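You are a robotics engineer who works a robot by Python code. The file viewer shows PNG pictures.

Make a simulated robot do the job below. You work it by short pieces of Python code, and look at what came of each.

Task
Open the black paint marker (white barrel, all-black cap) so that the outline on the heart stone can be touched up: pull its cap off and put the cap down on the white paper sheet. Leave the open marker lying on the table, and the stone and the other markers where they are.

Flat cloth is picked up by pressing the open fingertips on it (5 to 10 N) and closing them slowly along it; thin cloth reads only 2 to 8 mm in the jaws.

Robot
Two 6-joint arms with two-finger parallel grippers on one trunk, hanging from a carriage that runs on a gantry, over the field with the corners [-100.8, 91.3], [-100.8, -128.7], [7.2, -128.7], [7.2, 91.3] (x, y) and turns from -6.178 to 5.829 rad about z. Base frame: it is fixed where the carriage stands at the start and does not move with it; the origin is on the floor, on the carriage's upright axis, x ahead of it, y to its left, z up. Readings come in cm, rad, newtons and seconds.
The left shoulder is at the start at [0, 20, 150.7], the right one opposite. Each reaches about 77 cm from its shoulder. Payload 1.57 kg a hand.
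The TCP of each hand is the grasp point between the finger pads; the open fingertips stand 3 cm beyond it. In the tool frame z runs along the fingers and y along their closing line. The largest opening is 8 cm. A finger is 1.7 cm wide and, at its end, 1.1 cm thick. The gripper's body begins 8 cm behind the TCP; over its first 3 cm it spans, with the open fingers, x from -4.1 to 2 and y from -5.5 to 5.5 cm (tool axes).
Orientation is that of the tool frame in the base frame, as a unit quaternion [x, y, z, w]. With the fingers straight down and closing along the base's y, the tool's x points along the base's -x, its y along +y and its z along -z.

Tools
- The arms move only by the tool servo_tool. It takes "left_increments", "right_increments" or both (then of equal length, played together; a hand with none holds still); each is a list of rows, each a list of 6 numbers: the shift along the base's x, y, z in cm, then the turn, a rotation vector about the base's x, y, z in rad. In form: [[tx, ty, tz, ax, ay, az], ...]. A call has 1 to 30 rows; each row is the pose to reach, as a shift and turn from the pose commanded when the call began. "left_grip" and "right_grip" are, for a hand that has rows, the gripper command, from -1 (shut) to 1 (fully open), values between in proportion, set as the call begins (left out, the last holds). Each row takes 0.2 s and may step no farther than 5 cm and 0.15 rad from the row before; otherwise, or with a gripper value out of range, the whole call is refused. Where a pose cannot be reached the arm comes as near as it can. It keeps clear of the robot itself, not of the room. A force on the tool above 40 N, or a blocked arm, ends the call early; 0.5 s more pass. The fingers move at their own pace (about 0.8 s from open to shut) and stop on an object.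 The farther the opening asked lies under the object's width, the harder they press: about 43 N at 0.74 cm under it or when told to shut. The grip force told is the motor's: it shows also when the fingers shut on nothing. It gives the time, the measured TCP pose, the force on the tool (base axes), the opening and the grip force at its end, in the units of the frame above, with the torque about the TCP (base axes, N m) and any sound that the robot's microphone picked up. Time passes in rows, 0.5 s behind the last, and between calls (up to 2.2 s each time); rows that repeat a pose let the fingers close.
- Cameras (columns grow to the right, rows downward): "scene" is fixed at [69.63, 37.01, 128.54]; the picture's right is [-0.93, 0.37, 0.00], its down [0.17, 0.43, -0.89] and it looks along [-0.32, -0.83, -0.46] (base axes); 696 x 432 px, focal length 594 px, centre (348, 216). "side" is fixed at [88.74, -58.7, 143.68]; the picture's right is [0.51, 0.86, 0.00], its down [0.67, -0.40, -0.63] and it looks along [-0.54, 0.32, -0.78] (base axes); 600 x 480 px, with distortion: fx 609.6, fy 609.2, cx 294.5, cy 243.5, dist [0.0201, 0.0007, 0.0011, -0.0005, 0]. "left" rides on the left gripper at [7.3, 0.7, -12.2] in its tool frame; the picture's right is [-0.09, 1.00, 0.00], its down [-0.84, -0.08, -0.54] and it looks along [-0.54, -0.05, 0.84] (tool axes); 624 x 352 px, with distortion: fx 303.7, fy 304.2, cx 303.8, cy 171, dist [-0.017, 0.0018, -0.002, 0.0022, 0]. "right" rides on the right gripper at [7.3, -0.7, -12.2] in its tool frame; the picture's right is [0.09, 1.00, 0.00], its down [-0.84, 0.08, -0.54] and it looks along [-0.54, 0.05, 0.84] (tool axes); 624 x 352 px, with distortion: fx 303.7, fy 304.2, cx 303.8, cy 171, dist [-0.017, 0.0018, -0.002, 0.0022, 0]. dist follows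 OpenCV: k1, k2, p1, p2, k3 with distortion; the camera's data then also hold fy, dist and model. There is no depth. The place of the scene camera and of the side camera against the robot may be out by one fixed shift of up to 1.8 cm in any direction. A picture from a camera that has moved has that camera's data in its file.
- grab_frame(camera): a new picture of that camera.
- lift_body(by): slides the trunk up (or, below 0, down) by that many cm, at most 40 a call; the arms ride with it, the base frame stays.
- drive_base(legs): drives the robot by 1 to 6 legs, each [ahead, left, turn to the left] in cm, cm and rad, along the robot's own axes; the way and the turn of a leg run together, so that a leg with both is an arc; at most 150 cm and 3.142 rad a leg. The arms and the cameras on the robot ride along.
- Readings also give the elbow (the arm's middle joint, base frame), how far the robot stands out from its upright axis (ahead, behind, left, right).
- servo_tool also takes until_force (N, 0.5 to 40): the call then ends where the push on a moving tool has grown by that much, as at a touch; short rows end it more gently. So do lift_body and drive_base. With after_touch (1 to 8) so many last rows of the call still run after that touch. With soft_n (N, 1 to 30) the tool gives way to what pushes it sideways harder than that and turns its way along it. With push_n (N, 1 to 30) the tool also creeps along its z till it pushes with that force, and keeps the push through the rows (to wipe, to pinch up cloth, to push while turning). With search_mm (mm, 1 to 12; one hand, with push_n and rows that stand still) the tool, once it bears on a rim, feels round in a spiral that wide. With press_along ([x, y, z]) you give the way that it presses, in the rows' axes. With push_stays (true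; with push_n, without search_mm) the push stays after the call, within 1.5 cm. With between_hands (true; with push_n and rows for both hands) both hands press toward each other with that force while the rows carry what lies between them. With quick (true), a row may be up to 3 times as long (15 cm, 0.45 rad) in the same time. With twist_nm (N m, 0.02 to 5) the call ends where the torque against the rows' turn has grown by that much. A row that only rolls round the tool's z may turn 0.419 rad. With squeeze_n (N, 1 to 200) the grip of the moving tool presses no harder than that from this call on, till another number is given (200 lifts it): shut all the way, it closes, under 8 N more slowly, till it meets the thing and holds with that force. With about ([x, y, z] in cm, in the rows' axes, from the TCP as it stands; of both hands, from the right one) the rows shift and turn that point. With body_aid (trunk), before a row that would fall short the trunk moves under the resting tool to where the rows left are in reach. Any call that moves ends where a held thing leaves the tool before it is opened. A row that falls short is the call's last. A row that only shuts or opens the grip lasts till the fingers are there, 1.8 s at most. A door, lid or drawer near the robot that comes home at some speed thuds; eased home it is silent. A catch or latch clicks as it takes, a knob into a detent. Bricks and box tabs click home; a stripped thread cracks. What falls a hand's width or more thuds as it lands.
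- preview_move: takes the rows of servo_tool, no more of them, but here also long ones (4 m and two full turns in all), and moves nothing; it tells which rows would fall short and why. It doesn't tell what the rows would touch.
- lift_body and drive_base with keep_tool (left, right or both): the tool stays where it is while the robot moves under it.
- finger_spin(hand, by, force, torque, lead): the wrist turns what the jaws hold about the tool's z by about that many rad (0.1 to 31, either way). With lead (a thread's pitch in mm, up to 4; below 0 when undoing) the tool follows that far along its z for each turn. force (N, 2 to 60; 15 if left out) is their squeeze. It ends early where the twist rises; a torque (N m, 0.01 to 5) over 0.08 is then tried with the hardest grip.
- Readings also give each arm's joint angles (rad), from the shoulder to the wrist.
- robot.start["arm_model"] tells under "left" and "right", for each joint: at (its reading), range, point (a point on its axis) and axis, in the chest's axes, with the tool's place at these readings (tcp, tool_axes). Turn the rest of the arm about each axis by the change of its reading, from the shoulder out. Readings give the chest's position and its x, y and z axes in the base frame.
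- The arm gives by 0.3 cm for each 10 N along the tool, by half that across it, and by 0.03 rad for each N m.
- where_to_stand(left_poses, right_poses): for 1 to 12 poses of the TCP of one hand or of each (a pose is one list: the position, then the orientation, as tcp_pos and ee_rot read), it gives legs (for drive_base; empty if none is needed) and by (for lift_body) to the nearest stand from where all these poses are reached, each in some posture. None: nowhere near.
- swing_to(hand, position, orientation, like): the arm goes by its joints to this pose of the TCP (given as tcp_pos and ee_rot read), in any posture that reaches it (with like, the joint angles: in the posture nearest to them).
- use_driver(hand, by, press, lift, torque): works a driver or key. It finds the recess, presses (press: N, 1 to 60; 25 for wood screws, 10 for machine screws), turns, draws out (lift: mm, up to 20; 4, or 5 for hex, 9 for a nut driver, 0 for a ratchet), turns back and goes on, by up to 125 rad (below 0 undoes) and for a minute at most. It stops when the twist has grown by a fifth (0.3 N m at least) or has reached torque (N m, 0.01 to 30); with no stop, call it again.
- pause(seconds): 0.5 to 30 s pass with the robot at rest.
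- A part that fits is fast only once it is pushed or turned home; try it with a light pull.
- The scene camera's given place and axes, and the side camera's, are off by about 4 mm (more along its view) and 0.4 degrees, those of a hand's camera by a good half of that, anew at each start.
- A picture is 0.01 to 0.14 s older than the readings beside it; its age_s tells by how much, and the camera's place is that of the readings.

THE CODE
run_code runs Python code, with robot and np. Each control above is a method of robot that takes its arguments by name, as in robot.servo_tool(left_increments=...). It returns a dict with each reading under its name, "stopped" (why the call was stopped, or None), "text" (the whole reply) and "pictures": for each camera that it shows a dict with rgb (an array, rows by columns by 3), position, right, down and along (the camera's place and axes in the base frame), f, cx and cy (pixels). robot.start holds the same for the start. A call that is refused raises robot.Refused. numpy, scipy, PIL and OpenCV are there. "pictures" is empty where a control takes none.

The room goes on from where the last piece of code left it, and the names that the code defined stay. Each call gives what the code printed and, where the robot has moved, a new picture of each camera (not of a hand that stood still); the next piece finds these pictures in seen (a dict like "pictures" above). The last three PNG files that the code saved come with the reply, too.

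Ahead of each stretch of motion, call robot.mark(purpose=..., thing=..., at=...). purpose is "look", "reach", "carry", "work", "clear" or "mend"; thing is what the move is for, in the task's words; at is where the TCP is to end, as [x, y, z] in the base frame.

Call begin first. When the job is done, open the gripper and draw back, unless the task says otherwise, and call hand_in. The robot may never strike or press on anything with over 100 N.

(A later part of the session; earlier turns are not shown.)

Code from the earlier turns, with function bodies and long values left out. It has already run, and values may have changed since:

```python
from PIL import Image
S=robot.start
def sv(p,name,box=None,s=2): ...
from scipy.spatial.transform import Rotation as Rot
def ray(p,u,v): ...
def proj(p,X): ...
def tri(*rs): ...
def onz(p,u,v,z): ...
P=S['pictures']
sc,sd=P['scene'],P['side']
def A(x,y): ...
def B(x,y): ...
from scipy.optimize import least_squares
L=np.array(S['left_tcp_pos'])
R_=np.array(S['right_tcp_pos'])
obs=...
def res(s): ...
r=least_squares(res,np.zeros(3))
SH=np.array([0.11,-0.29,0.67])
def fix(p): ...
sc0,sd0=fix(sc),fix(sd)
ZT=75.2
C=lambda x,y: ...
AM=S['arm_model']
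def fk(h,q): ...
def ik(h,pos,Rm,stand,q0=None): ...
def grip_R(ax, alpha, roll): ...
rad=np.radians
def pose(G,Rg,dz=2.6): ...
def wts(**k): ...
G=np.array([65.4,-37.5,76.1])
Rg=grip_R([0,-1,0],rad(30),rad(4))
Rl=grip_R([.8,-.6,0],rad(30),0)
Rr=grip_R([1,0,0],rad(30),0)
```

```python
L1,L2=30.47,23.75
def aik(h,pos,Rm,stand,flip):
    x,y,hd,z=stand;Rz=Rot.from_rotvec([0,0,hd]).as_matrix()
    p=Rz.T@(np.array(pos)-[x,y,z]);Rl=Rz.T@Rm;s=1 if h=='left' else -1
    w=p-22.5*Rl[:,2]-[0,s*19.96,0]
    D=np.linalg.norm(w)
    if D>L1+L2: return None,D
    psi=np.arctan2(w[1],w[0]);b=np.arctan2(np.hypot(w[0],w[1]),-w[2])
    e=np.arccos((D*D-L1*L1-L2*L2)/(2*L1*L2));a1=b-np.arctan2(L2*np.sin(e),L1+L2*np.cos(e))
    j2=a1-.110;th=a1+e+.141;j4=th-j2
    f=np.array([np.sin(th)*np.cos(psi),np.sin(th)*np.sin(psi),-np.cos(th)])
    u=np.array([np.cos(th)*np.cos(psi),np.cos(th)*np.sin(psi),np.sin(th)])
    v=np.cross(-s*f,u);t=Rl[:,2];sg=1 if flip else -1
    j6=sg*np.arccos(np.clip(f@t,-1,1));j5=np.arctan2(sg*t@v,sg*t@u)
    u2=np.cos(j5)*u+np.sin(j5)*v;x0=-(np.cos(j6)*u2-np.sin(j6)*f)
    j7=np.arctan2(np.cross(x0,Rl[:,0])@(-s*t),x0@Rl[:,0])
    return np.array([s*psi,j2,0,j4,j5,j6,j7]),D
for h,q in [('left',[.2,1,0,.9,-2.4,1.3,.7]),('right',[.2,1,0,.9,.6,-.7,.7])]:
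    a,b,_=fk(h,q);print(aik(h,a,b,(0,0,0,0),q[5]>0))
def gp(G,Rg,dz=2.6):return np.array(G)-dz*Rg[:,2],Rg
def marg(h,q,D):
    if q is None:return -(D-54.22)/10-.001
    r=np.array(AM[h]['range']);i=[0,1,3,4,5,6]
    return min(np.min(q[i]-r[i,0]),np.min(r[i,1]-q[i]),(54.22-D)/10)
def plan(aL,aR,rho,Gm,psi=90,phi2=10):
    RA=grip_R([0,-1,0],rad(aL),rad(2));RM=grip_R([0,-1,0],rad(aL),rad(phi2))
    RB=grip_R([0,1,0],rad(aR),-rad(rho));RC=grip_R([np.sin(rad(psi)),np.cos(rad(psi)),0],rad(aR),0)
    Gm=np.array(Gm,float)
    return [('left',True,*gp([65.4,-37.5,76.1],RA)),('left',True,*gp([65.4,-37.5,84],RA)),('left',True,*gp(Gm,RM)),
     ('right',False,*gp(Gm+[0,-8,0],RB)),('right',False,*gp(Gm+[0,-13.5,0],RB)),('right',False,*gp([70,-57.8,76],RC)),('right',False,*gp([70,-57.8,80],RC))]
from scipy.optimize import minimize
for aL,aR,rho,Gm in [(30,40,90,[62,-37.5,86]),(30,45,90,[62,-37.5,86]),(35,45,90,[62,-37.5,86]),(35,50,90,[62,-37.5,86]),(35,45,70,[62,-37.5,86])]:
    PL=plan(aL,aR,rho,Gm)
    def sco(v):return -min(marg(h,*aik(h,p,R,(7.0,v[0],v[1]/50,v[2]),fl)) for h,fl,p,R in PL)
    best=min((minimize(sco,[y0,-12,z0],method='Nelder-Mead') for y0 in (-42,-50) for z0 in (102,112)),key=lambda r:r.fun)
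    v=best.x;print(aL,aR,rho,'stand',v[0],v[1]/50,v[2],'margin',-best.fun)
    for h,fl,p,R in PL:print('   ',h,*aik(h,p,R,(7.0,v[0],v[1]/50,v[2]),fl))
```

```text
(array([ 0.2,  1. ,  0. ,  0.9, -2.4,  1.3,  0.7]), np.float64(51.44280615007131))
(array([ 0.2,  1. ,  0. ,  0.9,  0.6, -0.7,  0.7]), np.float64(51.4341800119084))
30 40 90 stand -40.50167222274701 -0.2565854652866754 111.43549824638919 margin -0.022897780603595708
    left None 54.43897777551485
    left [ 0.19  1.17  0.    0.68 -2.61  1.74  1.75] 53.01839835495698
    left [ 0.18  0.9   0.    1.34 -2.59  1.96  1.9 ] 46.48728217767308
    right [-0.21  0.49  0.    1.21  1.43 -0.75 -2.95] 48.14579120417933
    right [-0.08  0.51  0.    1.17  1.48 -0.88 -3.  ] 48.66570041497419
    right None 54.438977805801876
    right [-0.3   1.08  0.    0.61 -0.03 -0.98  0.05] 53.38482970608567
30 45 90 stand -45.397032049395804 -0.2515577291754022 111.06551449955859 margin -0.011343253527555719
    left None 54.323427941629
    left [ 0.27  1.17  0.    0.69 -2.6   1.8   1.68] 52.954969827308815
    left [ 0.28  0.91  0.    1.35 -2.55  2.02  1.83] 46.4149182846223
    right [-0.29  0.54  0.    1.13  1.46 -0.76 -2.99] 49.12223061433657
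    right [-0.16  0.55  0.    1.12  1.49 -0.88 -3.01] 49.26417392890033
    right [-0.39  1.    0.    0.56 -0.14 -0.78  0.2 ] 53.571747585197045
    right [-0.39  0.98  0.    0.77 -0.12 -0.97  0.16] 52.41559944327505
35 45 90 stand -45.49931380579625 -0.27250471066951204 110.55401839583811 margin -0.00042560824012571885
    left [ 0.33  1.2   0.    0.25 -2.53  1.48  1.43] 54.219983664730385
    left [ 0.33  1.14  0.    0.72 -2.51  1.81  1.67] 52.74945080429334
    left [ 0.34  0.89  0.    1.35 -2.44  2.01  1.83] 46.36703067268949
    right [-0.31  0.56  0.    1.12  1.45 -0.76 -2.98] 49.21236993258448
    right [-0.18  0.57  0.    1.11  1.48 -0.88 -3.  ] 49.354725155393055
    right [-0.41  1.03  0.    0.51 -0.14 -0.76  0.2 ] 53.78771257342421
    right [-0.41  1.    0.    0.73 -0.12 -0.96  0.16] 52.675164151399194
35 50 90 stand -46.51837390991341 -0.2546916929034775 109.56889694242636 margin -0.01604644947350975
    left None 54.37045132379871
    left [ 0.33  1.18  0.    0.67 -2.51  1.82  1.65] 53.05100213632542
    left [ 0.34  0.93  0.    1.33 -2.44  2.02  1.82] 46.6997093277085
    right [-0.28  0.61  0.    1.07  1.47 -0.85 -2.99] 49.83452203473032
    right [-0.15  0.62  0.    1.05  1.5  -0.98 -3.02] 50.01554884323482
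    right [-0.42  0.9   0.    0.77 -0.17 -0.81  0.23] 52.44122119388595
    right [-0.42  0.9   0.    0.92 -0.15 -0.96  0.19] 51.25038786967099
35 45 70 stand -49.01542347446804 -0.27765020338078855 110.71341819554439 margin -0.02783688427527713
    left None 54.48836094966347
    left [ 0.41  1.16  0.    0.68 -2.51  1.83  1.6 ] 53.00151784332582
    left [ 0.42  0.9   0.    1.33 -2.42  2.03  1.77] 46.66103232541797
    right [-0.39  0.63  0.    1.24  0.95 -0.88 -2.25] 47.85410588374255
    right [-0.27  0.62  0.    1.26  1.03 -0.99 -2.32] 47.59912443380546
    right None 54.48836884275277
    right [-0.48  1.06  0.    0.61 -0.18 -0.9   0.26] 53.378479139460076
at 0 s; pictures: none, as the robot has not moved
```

```python
def plan2(aL,aR,rho,phi2,Gm,psi,Cx=69.5):
    RA=grip_R([0,-1,0],rad(aL),rad(2));RM=grip_R([0,-1,0],rad(aL),rad(phi2))
    RB=grip_R([0,1,0],rad(aR),-rad(rho));RC=grip_R([np.sin(rad(psi)),np.cos(rad(psi)),0],rad(aR),0)
    Gm=np.array(Gm,float)
    return [('left',True,*gp([65.4,-38.5,76.1],RA)),('left',True,*gp([65.4,-36.5,82],RA)),('left',True,*gp(Gm,RM)),
     ('right',True,*gp(Gm+[0,-7,0],RB)),('right',True,*gp(Gm+[0,-12.5,0],RB)),('right',True,*gp([Cx,-57.9,76],RC)),('right',True,*gp([Cx,-57.9,80],RC))]
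for aL,aR,rho,phi2,Gm in [(30,40,25,15,[62,-38.5,81]),(30,45,25,15,[62,-38.5,81]),(30,45,30,15,[63,-38.5,81]),(30,45,20,10,[61,-38.5,81]),(30,50,25,15,[62,-38.5,81]),(30,45,40,25,[65,-38.5,81])]:
    def sco(v):return -min(marg(h,*aik(h,p,R,(7.0,v[0],v[1]/50,v[2]),fl)) for h,fl,p,R in plan2(aL,aR,rho,phi2,Gm,v[3]))
    best=min((minimize(sco,[y0,-12,z0,60],method='Nelder-Mead') for y0 in (-42,-50) for z0 in (102,108)),key=lambda r:r.fun)
    v=best.x;print(aL,aR,rho,phi2,'stand',v[0],v[1]/50,v[2],'psi',v[3],'margin',-best.fun)
    for h,fl,p,R in plan2(aL,aR,rho,phi2,Gm,v[3]):print('   ',h,*aik(h,p,R,(7.0,v[0],v[1]/50,v[2]),fl))
```

```text
30 40 25 15 stand -38.17338194486679 -0.24728493213990546 104.1537677041315 psi 67.67900981889616 margin 0.060972597836804976
    left [ 0.11  1.21  0.    0.55 -2.63  1.64  1.77] 53.61027402126136
    left [ 0.15  1.27  0.    0.68 -2.61  1.82  1.83] 53.00624858000913
    left [ 0.09  0.9   0.    1.44 -2.63  1.95  1.95] 45.10758517740646
    right [-0.17  1.11  0.    0.8  -2.41  1.55  1.45] 52.23736359210447
    right [-0.06  1.16  0.    0.69 -2.38  1.57  1.34] 52.95448520322063
    right [-0.12  1.16  0.    0.55 -2.78  1.11  2.57] 53.6102286339897
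    right [-0.12  1.19  0.    0.66 -2.8   1.24  2.62] 53.090942699615795
30 45 25 15 stand -42.55246590121567 -0.24401110886428395 106.50154395662439 psi 66.94300860257542 margin 0.06213974162356761
    left [ 0.19  1.16  0.    0.56 -2.62  1.64  1.67] 53.59860258341198
    left [ 0.23  1.21  0.    0.7  -2.6   1.83  1.74] 52.89763812006131
    left [ 0.18  0.84  0.    1.45 -2.59  1.94  1.86] 44.86426674967069
    right [-0.22  1.11  0.    0.65 -2.33  1.41  1.37] 53.178577006378895
    right [-0.11  1.15  0.    0.56 -2.3   1.45  1.27] 53.59860258276405
    right [-0.19  1.    0.    0.74 -2.77  1.04  2.61] 52.64391633715987
    right [-0.19  1.03  0.    0.85 -2.79  1.17  2.67] 51.82042664165505
30 45 30 15 stand -42.48958911062107 -0.2502075412279324 106.06545961645895 psi 66.11969961814884 margin 0.08068976176398408
    left [ 0.2   1.15  0.    0.6  -2.62  1.67  1.69] 53.41310238233676
    left [ 0.24  1.21  0.    0.72 -2.6   1.84  1.75] 52.75722437812137
    left [ 0.19  0.88  0.    1.4  -2.6   1.93  1.85] 45.699424645085536
    right [-0.22  1.09  0.    0.68 -2.32  1.36  1.32] 52.981939725973895
    right [-0.12  1.13  0.    0.6  -2.28  1.41  1.21] 53.41310238236016
    right [-0.19  1.02  0.    0.72 -2.75  1.05  2.59] 52.774141512252264
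    right [-0.19  1.05  0.    0.83 -2.78  1.18  2.64] 51.98628066216908
30 45 20 10 stand -41.97031371849515 -0.23464371566433356 107.02482927847458 psi 62.78999920261596 margin 0.031966971232748165
    left [ 0.17  1.19  0.    0.47 -2.62  1.59  1.65] 53.900330287520156
    left [ 0.21  1.22  0.    0.66 -2.6   1.79  1.73] 53.121698604270286
    left [ 0.16  0.87  0.    1.38 -2.58  1.98  1.9 ] 45.943479779181324
    right [-0.2   1.13  0.    0.6  -2.34  1.46  1.41] 53.42733685344177
    right [-0.1   1.19  0.    0.47 -2.31  1.49  1.29] 53.90033028726989
    right [-0.14  1.04  0.    0.63 -2.68  1.02  2.47] 53.24655087308481
    right [-0.14  1.05  0.    0.78 -2.72  1.16  2.54] 52.39259095821155
30 50 25 15 stand -43.57333609657647 -0.21862365294150848 105.10590696795697 psi 60.692229239419476 margin 0.03804574022241809
    left [ 0.18  1.22  0.    0.49 -2.62  1.64  1.65] 53.83954259777582
    left [ 0.22  1.27  0.    0.62 -2.6   1.82  1.71] 53.33041891474332
    left [ 0.18  0.88  0.    1.43 -2.58  1.97  1.86] 45.190485724040954
    right [-0.19  1.13  0.    0.6  -2.24  1.42  1.34] 53.38615889315519
    right [-0.08  1.18  0.    0.49 -2.21  1.46  1.22] 53.839542597104376
    right [-0.13  0.95  0.    0.84 -2.63  1.07  2.47] 51.890385318571234
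    right [-0.13  0.98  0.    0.95 -2.66  1.19  2.54] 51.037599716201335
30 45 40 25 stand -41.481107840876575 -0.2564232338604954 103.54256496048804 psi 63.80381371567593 margin 0.11962151054076564
    left [ 0.18  1.17  0.    0.68 -2.61  1.74  1.75] 53.02378488656006
    left [ 0.22  1.25  0.    0.74 -2.59  1.89  1.8 ] 52.60938684034969
    left [ 0.17  0.86  0.    1.51 -2.63  1.85  1.81] 44.00567461385848
    right [-0.21  1.07  0.    0.76 -2.29  1.3   1.22] 52.48059525578889
    right [-0.1   1.11  0.    0.68 -2.23  1.35  1.11] 53.02378484560079
    right [-0.16  1.07  0.    0.72 -2.72  1.12  2.54] 52.789799095623096
    right [-0.16  1.11  0.    0.8  -2.74  1.23  2.59] 52.19587541688139
at 0 s; pictures: none, as the robot has not moved
```

```python
th=-0.27;V=np.array([[np.sin(th)/th,-(1-np.cos(th))/th],[(1-np.cos(th))/th,np.sin(th)/th]])
a,l=np.linalg.solve(V,[7.0,-42.2]);print(a,l)
robot.mark(purpose='reach',thing='black paint marker',at=[65.4,-37.2,78.4])
r=robot.drive_base(legs=[[float(a),float(l),th]]);print(r['text'])
```

```text
12.654423242280581 -40.99832297489153
time: 2.7
left_tcp_pos: [38.88, -52.7, 92.12]
left_ee_rot: [0.137, 0.991, 0.001, -0.001]
left_wrist_force: [1.0, -0.5, -0.5]
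left_torque: [0.02, -0.02, -0.02]
left_width: 7.99
left_finger_force: 0.1
left_joint angles: [-0.572, 0.82, 0.0, 0.04, 0.0, -0.864, 0.574]
left_elbow: [28.6, -40.86, 132.58]
right_tcp_pos: [25.98, -93.43, 92.2]
right_ee_rot: [0.136, 0.991, 0.0, 0.0]
right_wrist_force: [0.3, 0.3, -0.4]
right_torque: [-0.01, 0.02, 0.0]
right_width: 8.05
right_finger_force: 0.1
right_joint angles: [0.648, 0.757, 0.0, 0.202, 0.0, -0.96, -0.648]
right_elbow: [15.58, -79.82, 131.1]
trunk travel left (down, up): [-58.6, 5.0]
robot x, y, heading: [7.0, -41.91, -0.272]
stands out: [38.8, 9.4, 28.7, 49.9]
chest position: [6.88, -42.0, 150.68]
chest axes: [[0.9627, -0.2706, 0.0001], [0.2706, 0.9627, 0.0001], [-0.0001, -0.0001, 1.0]]
at 3 s; pictures: scene, right, left, side
```

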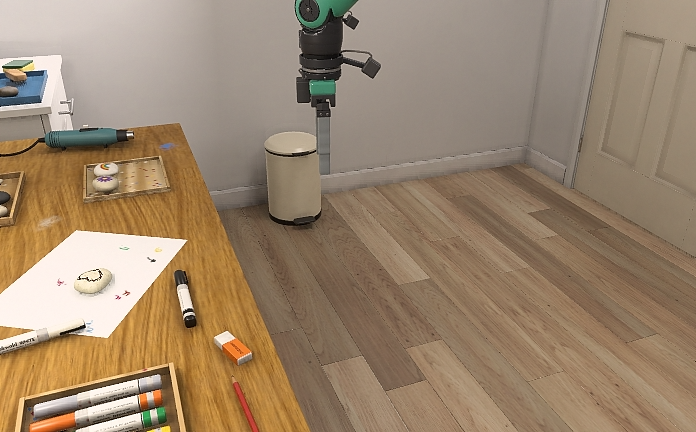

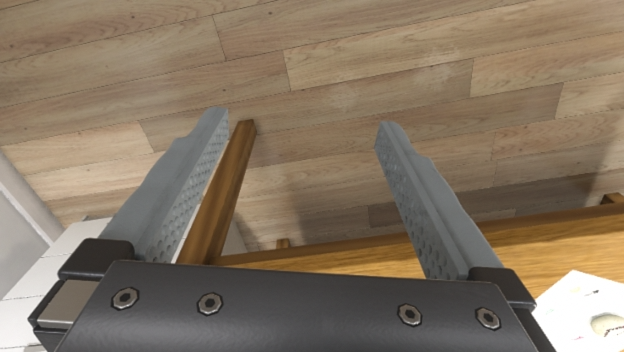

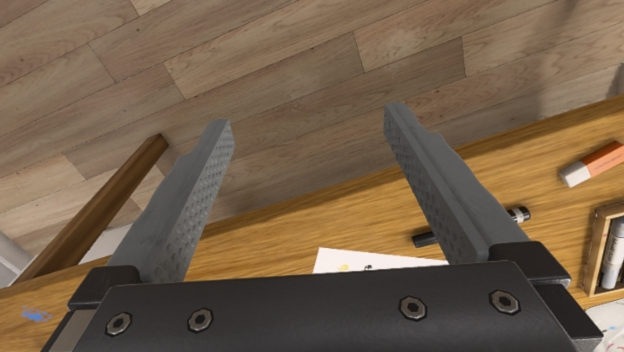

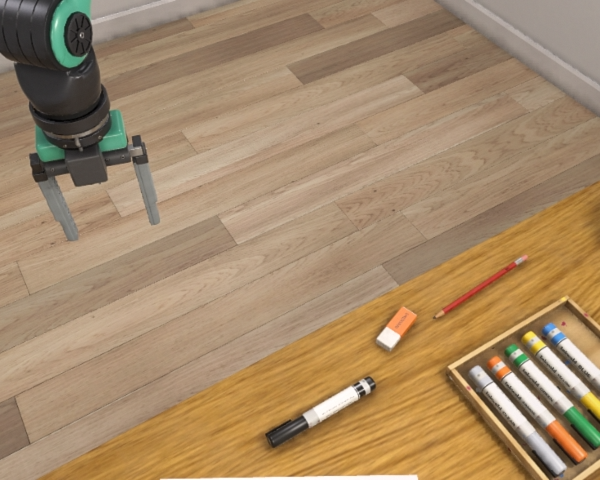

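```python
last=r
def stand_of(r):
    c=r['chest position'];ax=np.array(r['chest axes']);return (c[0],c[1],np.arctan2(ax[0][1],ax[0][0]),c[2])
st=stand_of(r);print(st)
aL,aR=rad(30),rad(43)
RA=grip_R([0.008,-1,0],aL,rad(1.5));RB=grip_R([0,1,0],aR,-rad(30))
RA=grip_R([-0.008,-1,0],aL,rad(1.5))
pL,_=gp([65.4,-38.5,76.1+45.7],RA);pR,_=gp([62.5,-54,82+45.7],RB)
qL,D=aik('left',pL,RA,st,True);print(pL,qL,D)
qR,D=aik('right',pR,RB,st,True);print(pR,qR,D)
def wfk(h,q,st):
    a,b,_=fk(h,q);Rz=Rot.from_rotvec([0,0,st[2]]).as_matrix();return Rz@a+[st[0],st[1],st[3]],Rz@b
rows={}
for h,q1 in (('left',qL),('right',qR)):
    q0=np.array(r[h+'_joint angles']);p0,R0=wfk(h,q0,st);p1,R1=wfk(h,q1,st);rows[h]=[];prev=(p0,R0)
    for s in np.linspace(0,1,31)[1:]:
        p,Rm=wfk(h,q0+(q1-q0)*s,st);d=(p1-p0)/np.linalg.norm(p1-p0)
        rows[h].append([float(v) for v in np.r_[p-p0,Rot.from_matrix(Rm@R0.T).as_rotvec()]])
        if round(s*30)%3==0:print(h,round(s,2),p,'dev',round(np.linalg.norm(np.cross(p-p0,d)),1),'step',round(np.linalg.norm(p-prev[0]),2),round(Rot.from_matrix(Rm@prev[1].T).magnitude(),3),Rm[:,2])
        prev=(p,Rm)
print(robot.preview_move(left_increments=rows['left'],right_increments=rows['right'])['text'])
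Pl=seen['left'];sv(Pl,'a.png',(300,150,624,300),4)
print(proj(Pl,[[65.35,-47.7,76.1],[65.45,-33.7,76.1],[62.53,-59.65,75.2]]))
```

```text
(6.88, -42.0, np.float64(-0.2740140298259868), 150.68)
[ 65.35 -37.2  124.05] [ 0.21  1.16  0.    0.64 -2.61  1.72  1.71] 53.22752328324666
[ 61.55 -55.77 129.35] [-0.09  1.16  0.    0.63 -2.31  1.48  1.23] 53.253036210756214
left 0.1 [ 50.69 -55.24  96.16] dev 9.0 step 4.27 0.129 [ 0.36 -0.14 -0.92]
left 0.2 [ 60.47 -57.5  103.16] dev 15.6 step 3.97 0.121 [ 0.62 -0.29 -0.73]
left 0.3 [ 67.09 -59.37 111.52] dev 20.1 step 3.41 0.11 [ 0.76 -0.45 -0.47]
left 0.4 [ 70.36 -60.72 119.42] dev 23.0 step 2.61 0.098 [ 0.75 -0.61 -0.25]
left 0.5 [ 70.95 -61.32 125.31] dev 24.5 step 1.67 0.087 [ 0.64 -0.76 -0.12]
left 0.6 [ 69.98 -60.73 128.34] dev 24.3 step 0.88 0.081 [ 0.48 -0.87 -0.11]
left 0.7 [ 68.61 -58.33 128.6 ] dev 21.8 step 1.15 0.082 [ 0.32 -0.92 -0.24]
left 0.8 [ 67.49 -53.59 127.02] dev 16.7 step 2.0 0.089 [ 0.2  -0.87 -0.45]
left 0.9 [ 66.6  -46.37 125.03] dev 9.2 step 2.75 0.101 [ 0.1  -0.73 -0.68]
left 1.0 [ 65.35 -37.19 124.03] dev 0.0 step 3.26 0.115 [ 0.02 -0.5  -0.87]
right 0.1 [  32.02 -101.     96.2 ] dev 10.3 step 3.63 0.124 [ 0.11 -0.35 -0.93]
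right 0.2 [  40.21 -105.54  102.87] dev 20.3 step 3.96 0.122 [ 0.31 -0.58 -0.75]
right 0.3 [  49.31 -105.9   111.06] dev 27.9 step 4.16 0.121 [ 0.56 -0.66 -0.51]
right 0.4 [  57.86 -101.82  119.33] dev 31.6 step 4.21 0.119 [ 0.79 -0.56 -0.26]
right 0.5 [ 64.54 -94.07 126.29] dev 31.1 step 4.09 0.117 [ 0.95 -0.31 -0.08]
right 0.6 [ 68.52 -84.18 130.99] dev 26.8 step 3.79 0.114 [ 1.    0.02 -0.01]
right 0.7 [ 69.64 -74.02 133.08] dev 19.9 step 3.33 0.111 [ 0.94  0.34 -0.05]
right 0.8 [ 68.32 -65.27 132.87] dev 12.2 step 2.77 0.108 [ 0.79  0.58 -0.2 ]
right 0.9 [ 65.34 -59.07 131.25] dev 5.2 step 2.17 0.106 [ 0.59  0.7  -0.41]
right 1.0 [ 61.55 -55.77 129.33] dev 0.0 step 1.64 0.107 [ 0.37  0.68 -0.63]
every row is in reach
[[411.74 247.72]
 [524.73 218.92]
 [319.16 251.6 ]]
at 3 s; pictures: scene, side, a.png
```

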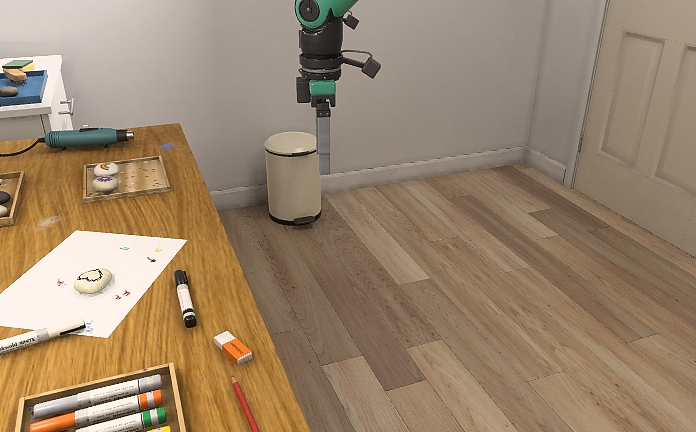

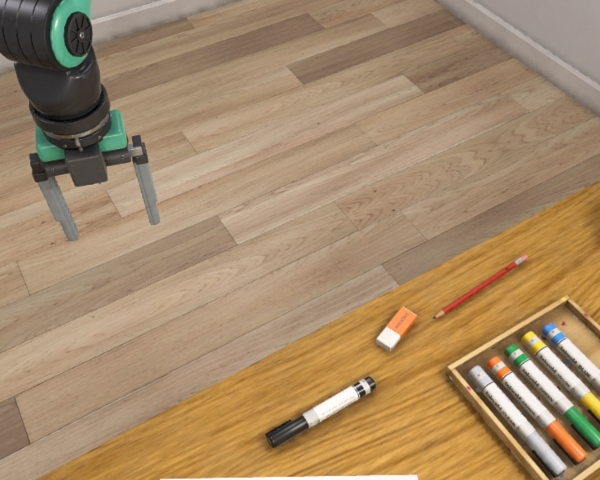

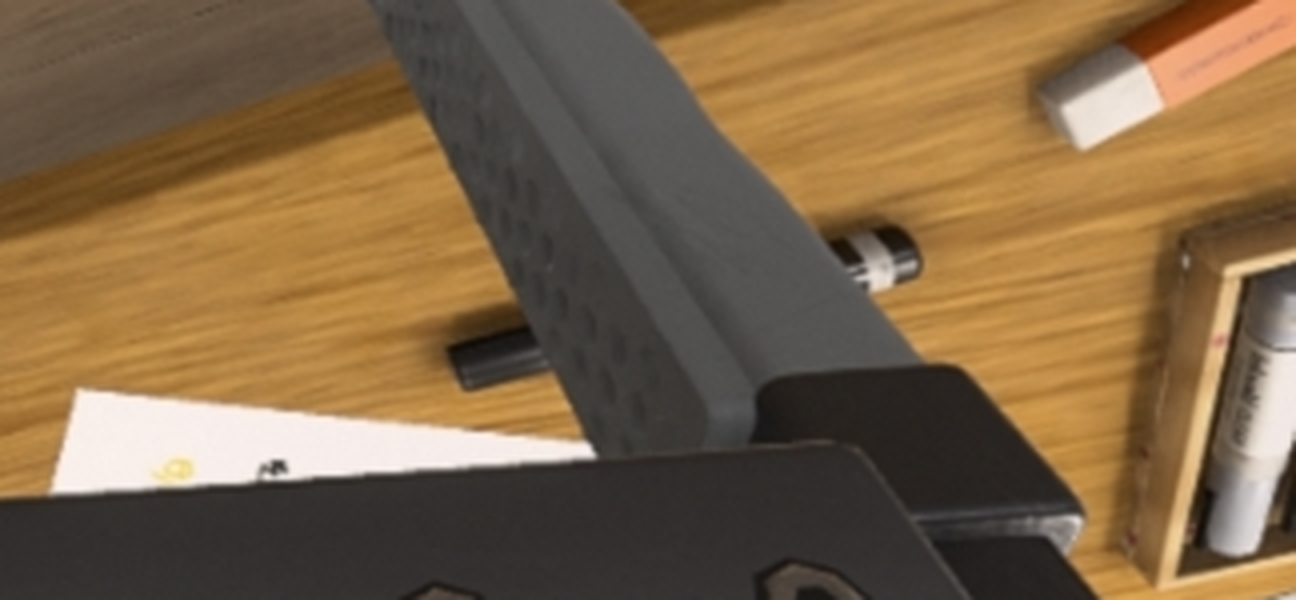

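```python
idx=[0,1,3,4,5,6]
def path(h,q0,q1,c,ss):
    c=c.reshape(2,6);out=[]
    for s in ss:
        q=q0+(q1-q0)*s;q[idx]+=c[0]*np.sin(np.pi*s)+c[1]*np.sin(2*np.pi*s);out.append(q)
    return out
def optpath(h,q0,q1):
    ss=np.linspace(0,1,13);rg=np.array(AM[h]['range'])
    def f(c):
        qs=path(h,q0,q1,c,ss);F=[wfk(h,q,st) for q in qs];e=[]
        for i in range(12):
            e+=list((F[i+1][0]-F[i][0])/3)+list(Rot.from_matrix(F[i+1][1]@F[i][1].T).as_rotvec()/.15)+list((qs[i+1]-qs[i])/.15)
            e.append(100*max(0,min(.5,q0[3]+1.2*ss[i+1])-qs[i+1][3]));e.append(100*max(0,-.9-qs[i+1][5]))
        return np.array(e)
    return least_squares(f,np.zeros(12),max_nfev=25).x
rows={};TR={};N=28
u=np.linspace(0,1,N+1);vv=np.minimum(1,np.minimum((np.arange(N)+1)/3,(N-np.arange(N))/3));ss=np.r_[0,np.cumsum(vv)/vv.sum()]
for h,q1 in (('left',qL),('right',qR)):
    q0=np.array(r[h+'_joint angles']);c=optpath(h,q0,q1);qs=path(h,q0,q1,c,ss);F=[wfk(h,q,st) for q in qs];TR[h]=F
    rows[h]=[[float(v) for v in np.r_[p-F[0][0],Rot.from_matrix(Rm@F[0][1].T).as_rotvec()]] for p,Rm in F[1:]]
    print(h,'max step',max(np.linalg.norm(F[i+1][0]-F[i][0]) for i in range(N)),max(Rot.from_matrix(F[i+1][1]@F[i][1].T).magnitude() for i in range(N)),'len',sum(np.linalg.norm(F[i+1][0]-F[i][0]) for i in range(N)),np.linalg.norm(F[-1][0]-F[0][0]))
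    for i in range(0,N+1,4):print('  ',F[i][0],qs[i])
print(min(np.linalg.norm(a[0]-b[0]) for a,b in zip(TR['left'],TR['right'])))
print(robot.preview_move(left_increments=rows['left'],right_increments=rows['right'])['text'])
print(tri(ray(Pl,318.75,246.5),ray(sc0,*A(750,160)),ray(sd0,160,479)),tri(ray(Pl,318.75,246.5),ray(seen['right'],574,269.5)))
print(tri(ray(Pl,414,242),ray(sd0,*B(238,668))),tri(ray(Pl,529,212),ray(sd0,*B(857,315))))
```

```text
left max step 2.9387880917321296 0.1211025114419942 len 53.5704630737615 44.352401334664776
   [ 38.78 -52.71  92.09] [-0.57  0.82  0.    0.04  0.   -0.86  0.57]
   [ 45.31 -51.97  90.25] [-0.54  0.67  0.    0.22 -0.32 -0.61  0.69]
   [ 52.03 -52.02  92.46] [-0.44  0.51  0.    0.4  -0.76 -0.25  0.87]
   [ 57.14 -51.38  97.3 ] [-0.24  0.47  0.    0.5  -1.22  0.13  1.06]
   [ 61.19 -49.   102.33] [-0.01  0.55  0.    0.53 -1.67  0.53  1.26]
   [ 64.   -45.04 107.93] [ 0.16  0.72  0.    0.55 -2.06  0.95  1.45]
   [ 65.36 -40.71 115.95] [ 0.22  0.96  0.    0.59 -2.39  1.39  1.61]
   [ 65.35 -37.19 124.03] [ 0.21  1.16  0.    0.64 -2.61  1.72  1.71]
right max step 3.3847872182422307 0.11796802745341177 len 73.51289680864667 63.77620393559574
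   [ 25.97 -93.51  92.22] [ 0.65  0.76  0.    0.2   0.   -0.96 -0.65]
   [ 33.52 -91.86  90.55] [ 0.42  0.61  0.    0.36 -0.2  -0.69 -0.42]
   [ 43.18 -87.11  92.58] [ 0.21  0.48  0.    0.51 -0.52 -0.33 -0.12]
   [ 50.93 -81.21  97.6 ] [ 0.12  0.45  0.    0.55 -0.93  0.04  0.17]
   [ 56.71 -74.77 103.56] [ 0.13  0.54  0.    0.52 -1.37  0.42  0.46]
   [ 60.44 -68.14 110.87] [ 0.11  0.73  0.    0.5  -1.78  0.81  0.74]
   [ 62.1  -60.97 120.72] [ 0.02  0.97  0.    0.55 -2.1   1.19  1.02]
   [ 61.55 -55.77 129.33] [-0.09  1.16  0.    0.63 -2.31  1.48  1.23]
19.696158536804365
every row is in reach
(array([ 62.37, -59.75,  74.82]), [0.35, 0.32, 0.05]) (array([ 61.74, -59.42,  75.01]), [0.01, 0.01])
(array([ 65.1 , -47.39,  75.45]), [0.22, 0.22]) (array([ 65.13, -33.15,  75.42]), [0.3, 0.3])
at 3 s; pictures: scene, side
```

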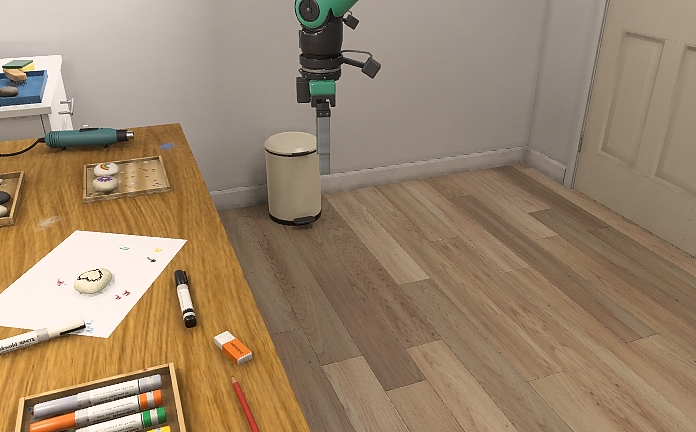

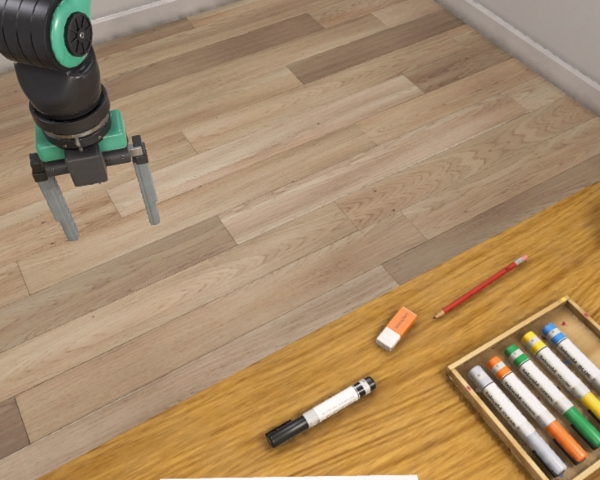

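```python
robot.mark(purpose='reach',thing='black paint marker',at=[65.3,-37.2,78.3])
r=robot.servo_tool(left_increments=rows['left'],right_increments=rows['right'],left_grip=0.05,right_grip=0.05);print(r['text'])
```

```text
time: 6.0
left_tcp_pos: [54.87, -52.02, 94.91]
left_ee_rot: [0.277, 0.855, -0.103, 0.427]
left_wrist_force: [-0.4, 0.4, 0.2]
left_torque: [-0.02, -0.02, 0.0]
left_width: 4.19
left_finger_force: 0.0
left_joint angles: [-0.354, 0.658, 0.0, 0.052, -2.838, -0.209, 2.815]
left_elbow: [29.62, -35.24, 128.65]
left hand out of reach, approached as far as the arm can: row 11 (row 11: joint 3, 4 at its end (1 is at the shoulder); short by 1.5 cm and 0.07 rad)
right_tcp_pos: [49.28, -82.85, 96.26]
right_ee_rot: [-0.131, 0.878, -0.259, 0.38]
right_wrist_force: [-0.3, 0.1, 0.1]
right_torque: [-0.01, 0.0, 0.02]
right_width: 4.23
right_finger_force: 0.1
right_joint angles: [0.134, 0.459, 0.0, 0.525, -0.887, -0.044, 0.164]
right_elbow: [16.81, -67.95, 125.08]
left joints allow a turn about the tool's z of: [5.76, -0.175]
right joints allow a turn about the tool's z of: [2.967, -4.189]
trunk travel left (down, up): [-58.6, 5.0]
robot x, y, heading: [7.0, -41.96, -0.272]
stands out: [55.6, 9.4, 28.1, 33.0]
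chest position: [6.84, -42.11, 150.7]
chest axes: [[0.9626, -0.2708, 0.0], [0.2708, 0.9626, 0.0], [0.0, 0.0, 1.0]]
at 6 s; pictures: scene, right, left, side
```

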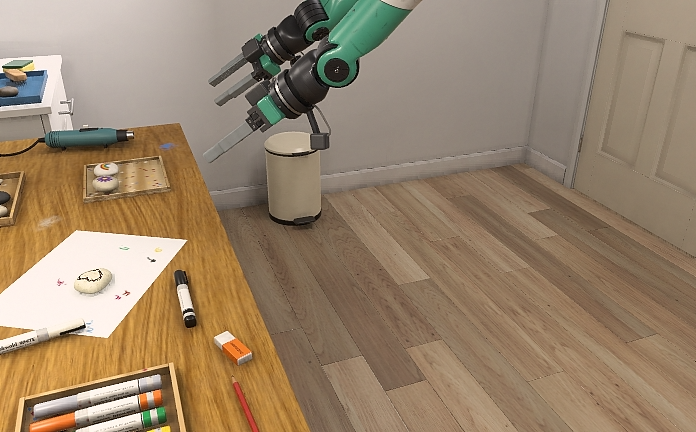

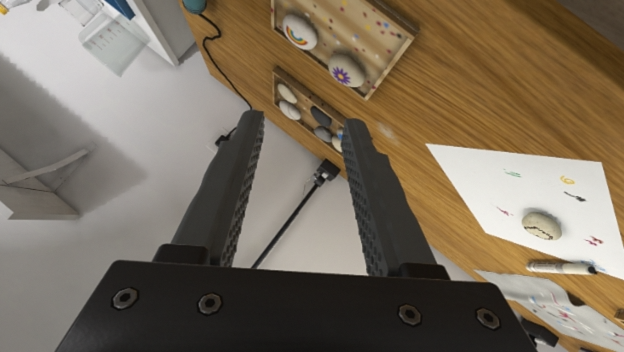

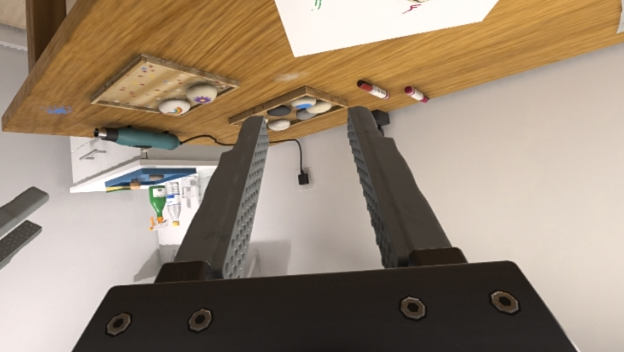

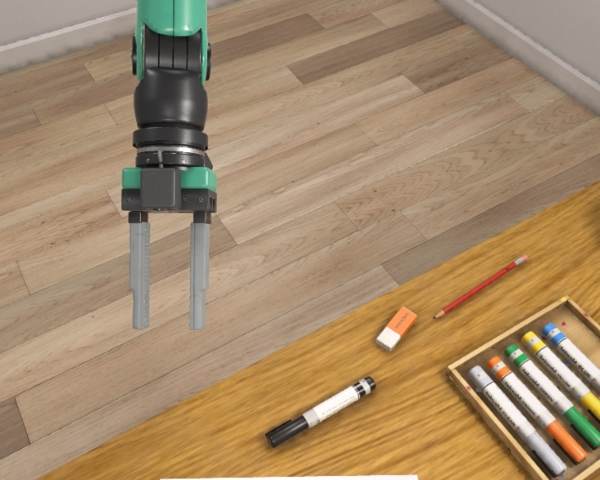

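```python
st=stand_of(r)
for h,q1 in (('left',qL),('right',qR)):
    q0=np.array(r[h+'_joint angles']);p0,R0=wfk(h,q0,st);p1,R1=wfk(h,q1,st)
    for s in np.linspace(0,1,9)[1:]:
        p,Rm=wfk(h,q0+(q1-q0)*s,st);d=(p1-p0)/np.linalg.norm(p1-p0)
        print(h,round(s,2),p,'dev',round(np.linalg.norm(np.cross(p-p0,d)),1))
sv(seen['left'],'a.png',(330,60,450,120),8);sv(seen['right'],'b.png',(410,120,624,352),4)
mid={k:seen[k] for k in seen}
```

```text
left 0.12 [ 58.16 -51.78  96.62] dev 2.7
left 0.25 [ 61.   -51.07  98.97] dev 4.7
left 0.38 [ 63.33 -49.97 101.99] dev 6.0
left 0.5 [ 65.1  -48.44 105.63] dev 6.5
left 0.62 [ 66.24 -46.42 109.78] dev 6.2
left 0.75 [ 66.69 -43.9  114.32] dev 5.1
left 0.88 [ 66.39 -40.85 119.13] dev 3.0
left 1.0 [ 65.31 -37.31 124.05] dev 0.0
right 0.12 [ 56.59 -80.3  103.65] dev 5.6
right 0.25 [ 61.82 -76.07 110.63] dev 8.7
right 0.38 [ 64.99 -70.96 116.6 ] dev 9.4
right 0.5 [ 66.31 -65.77 121.23] dev 8.4
right 0.62 [ 66.19 -61.25 124.48] dev 6.6
right 0.75 [ 65.1  -57.95 126.61] dev 4.4
right 0.88 [ 63.44 -56.16 128.05] dev 2.3
right 1.0 [ 61.51 -55.89 129.35] dev 0.0
at 6 s; pictures: a.png, b.png
```

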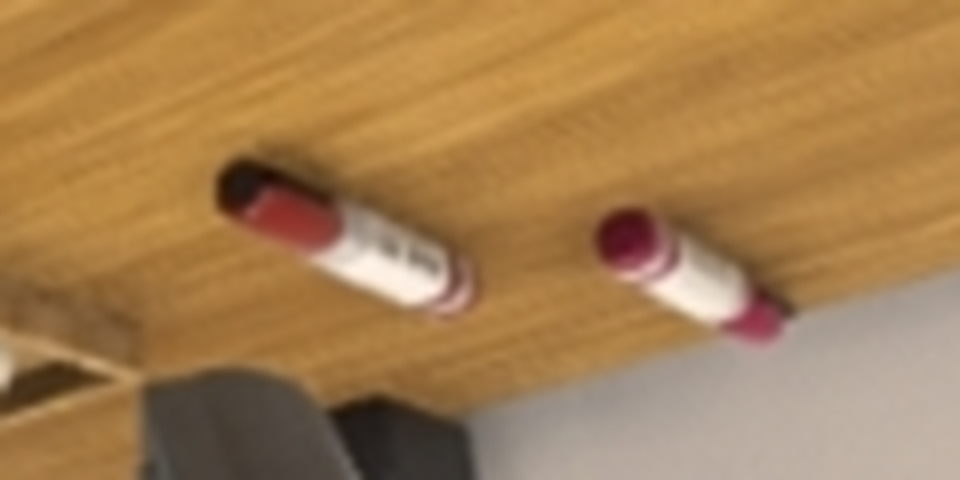

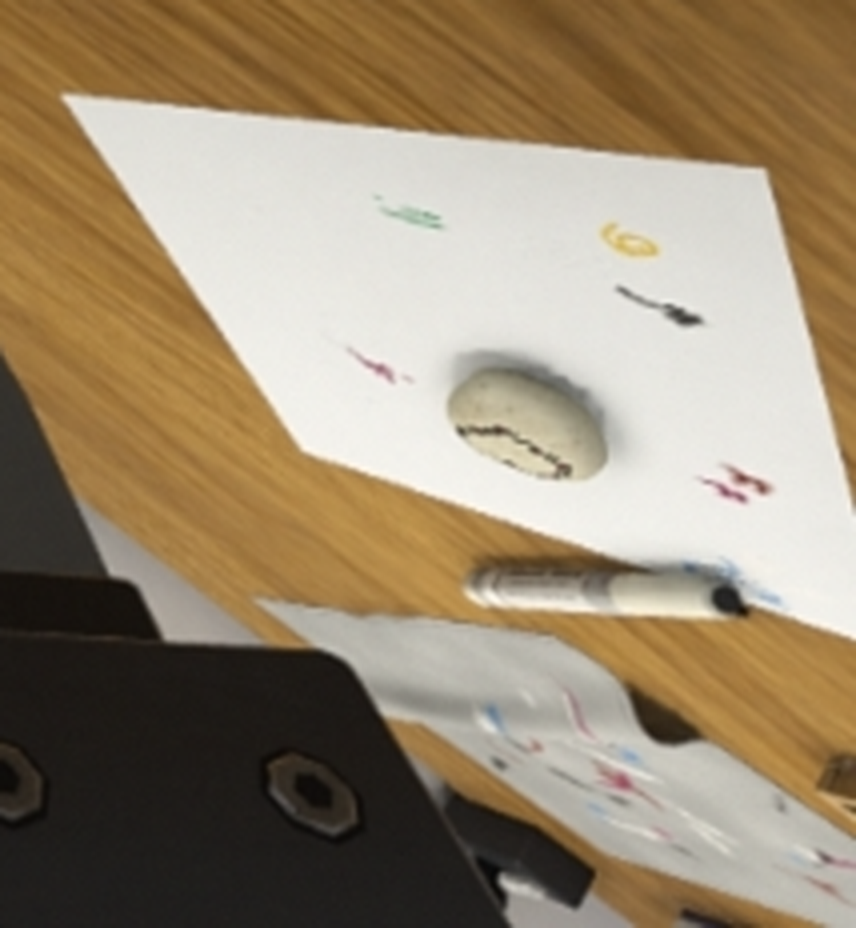

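```python
fl=lambda a:[float(v) for v in a]
def show(r,hs=('left','right')):
    print('t',r['time'],'stopped',r['stopped'],'chest',r['chest position'])
    for h in hs:
        print(' ',h,r[h+'_tcp_pos'],r[h+'_ee_rot'],'F',r[h+'_wrist_force'],'T',r[h+'_torque'],'w',r[h+'_width'],r[h+'_finger_force'],'q',r[h+'_joint angles'])
    for ln in r['text'].split('\n'):
        if not ln.startswith(('time','left_','right_','trunk','robot x','stands','chest')):print('  >',ln)
robot.mark(purpose='reach',thing='black paint marker',at=[65.3,-37.2,78.3])
r=robot.swing_to(hand='left',position=fl(pL),orientation=fl(Rot.from_matrix(RA).as_quat()),like=fl(qL));show(r)
if r['stopped'] is None:
    robot.mark(purpose='reach',thing='cap of the black paint marker',at=fl(pR))
    r=robot.swing_to(hand='right',position=fl(pR),orientation=fl(Rot.from_matrix(RB).as_quat()),like=fl(qR));show(r)
```

```text
t 8.9 stopped None chest [6.85, -42.1, 150.69]
  left [65.27, -37.22, 124.02] [0.687, 0.679, -0.173, 0.192] F [-0.6, 0.3, -0.3] T [0.03, 0.0, -0.02] w 4.19 0.0 q [0.215, 1.148, 0.0, 0.66, -2.616, 1.723, 1.724]
  right [49.29, -82.85, 96.25] [-0.131, 0.878, -0.259, 0.38] F [-0.1, 0.7, 0.5] T [-0.02, -0.01, -0.01] w 4.23 0.1 q [0.134, 0.459, 0.0, 0.525, -0.885, -0.044, 0.162]
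t 11.2 stopped None chest [6.85, -42.11, 150.69]
  left [65.28, -37.23, 124.0] [0.687, 0.679, -0.173, 0.192] F [-0.2, 0.4, -0.4] T [0.03, -0.01, 0.02] w 4.19 0.0 q [0.215, 1.15, 0.0, 0.656, -2.616, 1.721, 1.724]
  right [61.76, -55.81, 129.28] [0.702, -0.569, -0.078, -0.422] F [-0.2, 0.0, -0.5] T [0.01, -0.03, 0.0] w 4.23 0.0 q [-0.086, 1.157, 0.0, 0.639, -2.307, 1.482, 1.234]
at 11 s; pictures: scene, right, left, side
```

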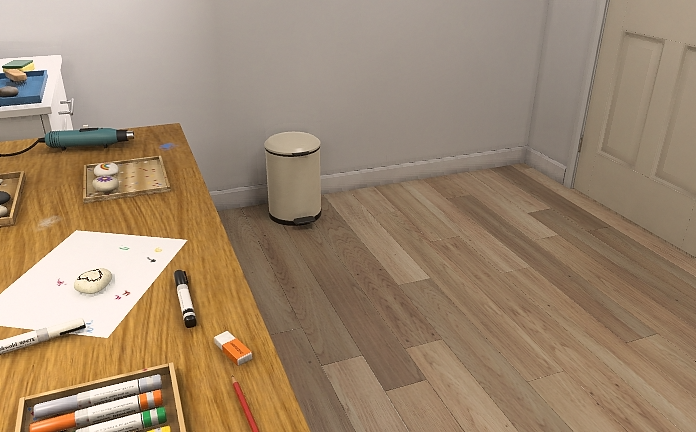

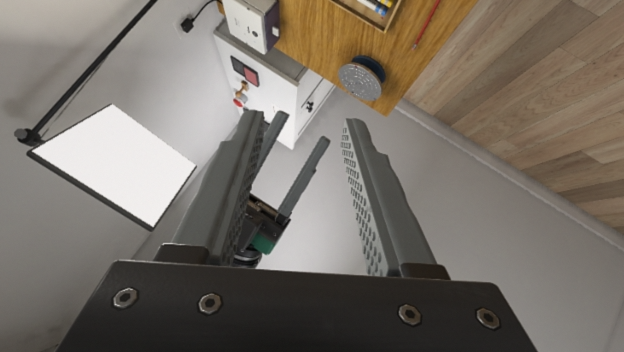

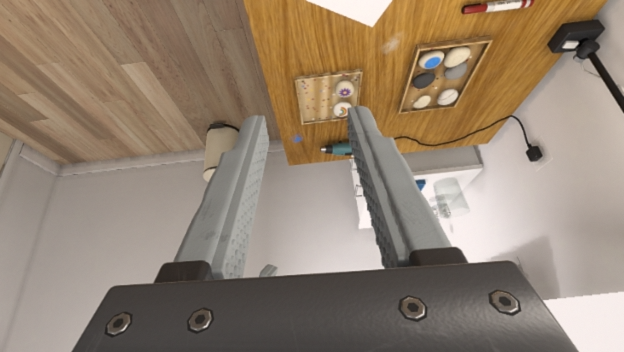

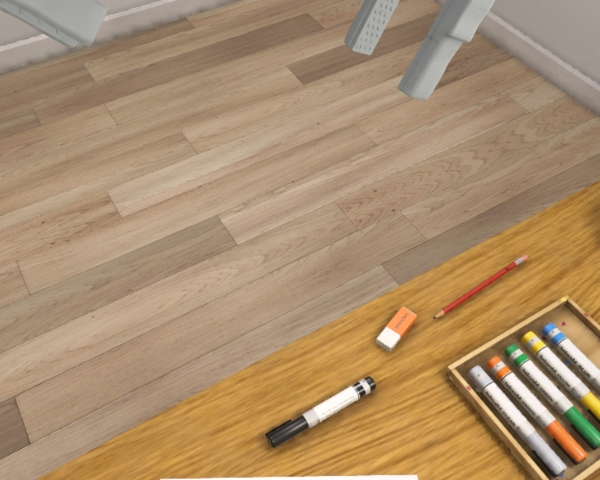

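```python
hi={k:seen[k] for k in seen};r_hi=r
robot.mark(purpose='reach',thing='black paint marker',at=[65.3,-37.2,78.3])
r=robot.lift_body(by=-40);show(r)
```

```text
t 17.3 stopped None chest [6.97, -42.01, 110.81]
  left [65.43, -37.23, 84.18] [0.687, 0.679, -0.174, 0.191] F [-0.9, -0.1, -0.2] T [-0.02, 0.0, -0.05] w 4.19 0.0 q [0.213, 1.155, 0.0, 0.644, -2.616, 1.717, 1.721]
  right [61.49, -55.81, 89.4] [0.703, -0.568, -0.079, -0.421] F [0.3, -0.8, -0.7] T [0.01, 0.02, -0.03] w 4.23 0.0 q [-0.086, 1.161, 0.0, 0.637, -2.309, 1.485, 1.236]
at 17 s; pictures: scene, right, left, side
```

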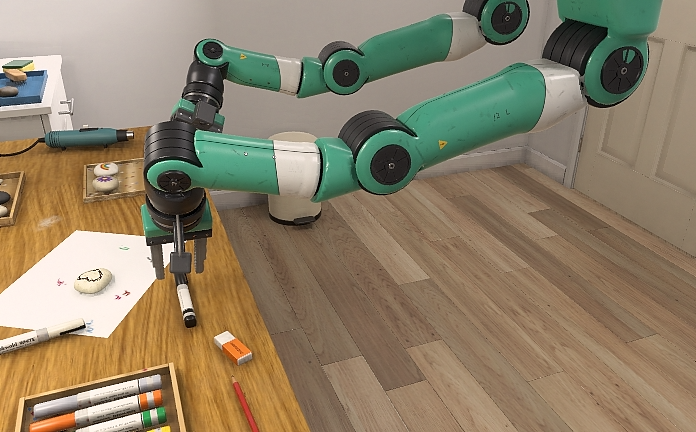

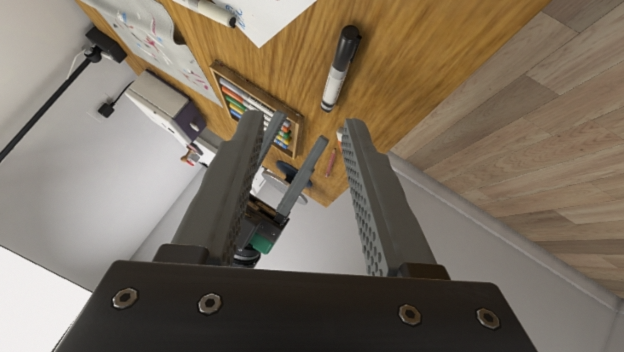

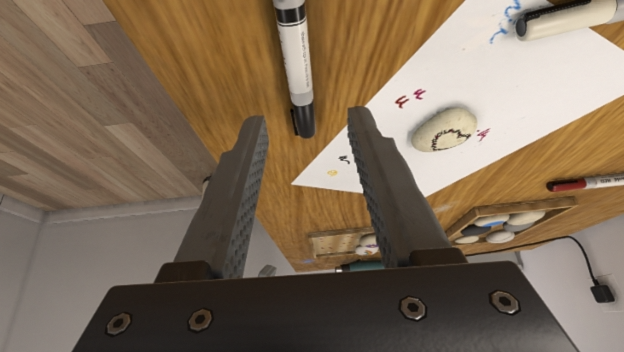

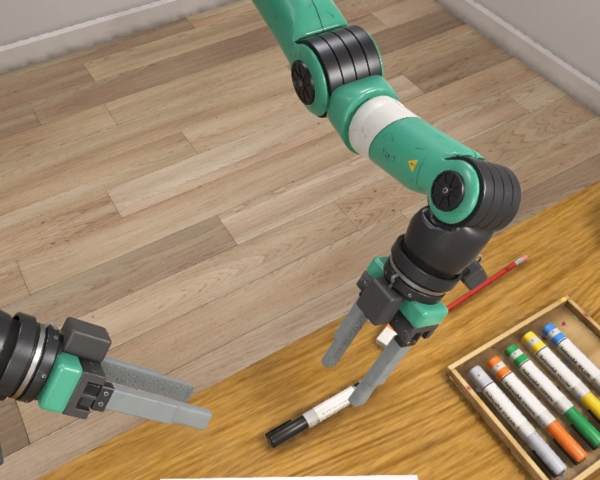

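```python
from PIL import ImageDraw
pre={k:seen[k] for k in seen};r_pre=r
def tool(r,h): return np.array(r[h+'_tcp_pos']),Rot.from_quat(r[h+'_ee_rot']).as_matrix()
def tips(r,h):
    p,Rm=tool(r,h);w=r[h+'_width']/2
    return [p+Rm@[x,s*w,3] for s in (1,-1) for x in (.85,-.85)]
def ov(p,name,box,s,pts=(),pts2=(),gam=1):
    a=(255*(np.asarray(p['rgb'])/255.)**gam).astype(np.uint8)
    im=Image.fromarray(a).crop(box);im=im.resize((int(im.width*s),int(im.height*s)),Image.BICUBIC);d=ImageDraw.Draw(im)
    for P_,c in ((pts,'red'),(pts2,'cyan')):
        if len(P_):
            for u,v in proj(p,P_):
                x,y=(u+.5-box[0])*s,(v+.5-box[1])*s;d.ellipse([x-3,y-3,x+3,y+3],fill=c)
    im.save(name)
M=[[65.33,-47.72,76.1],[65.4,-43.1,76.1],[65.45,-33.72,76.1],[62.53,-59.65,75.2],[76.66,-35.74,75.2]]
ov(pre['left'],'a.png',(220,0,400,200),5,M,tips(r,'left'),.7)
ov(pre['right'],'b.png',(230,0,400,170),6,M,tips(r,'left')+tips(r,'right'),.7)
ov(fix(pre['side']),'c.png',(160,320,420,480),5,M,tips(r,'left')+tips(r,'right'))
```

```text
at 17 s; pictures: a.png, b.png, c.png
```

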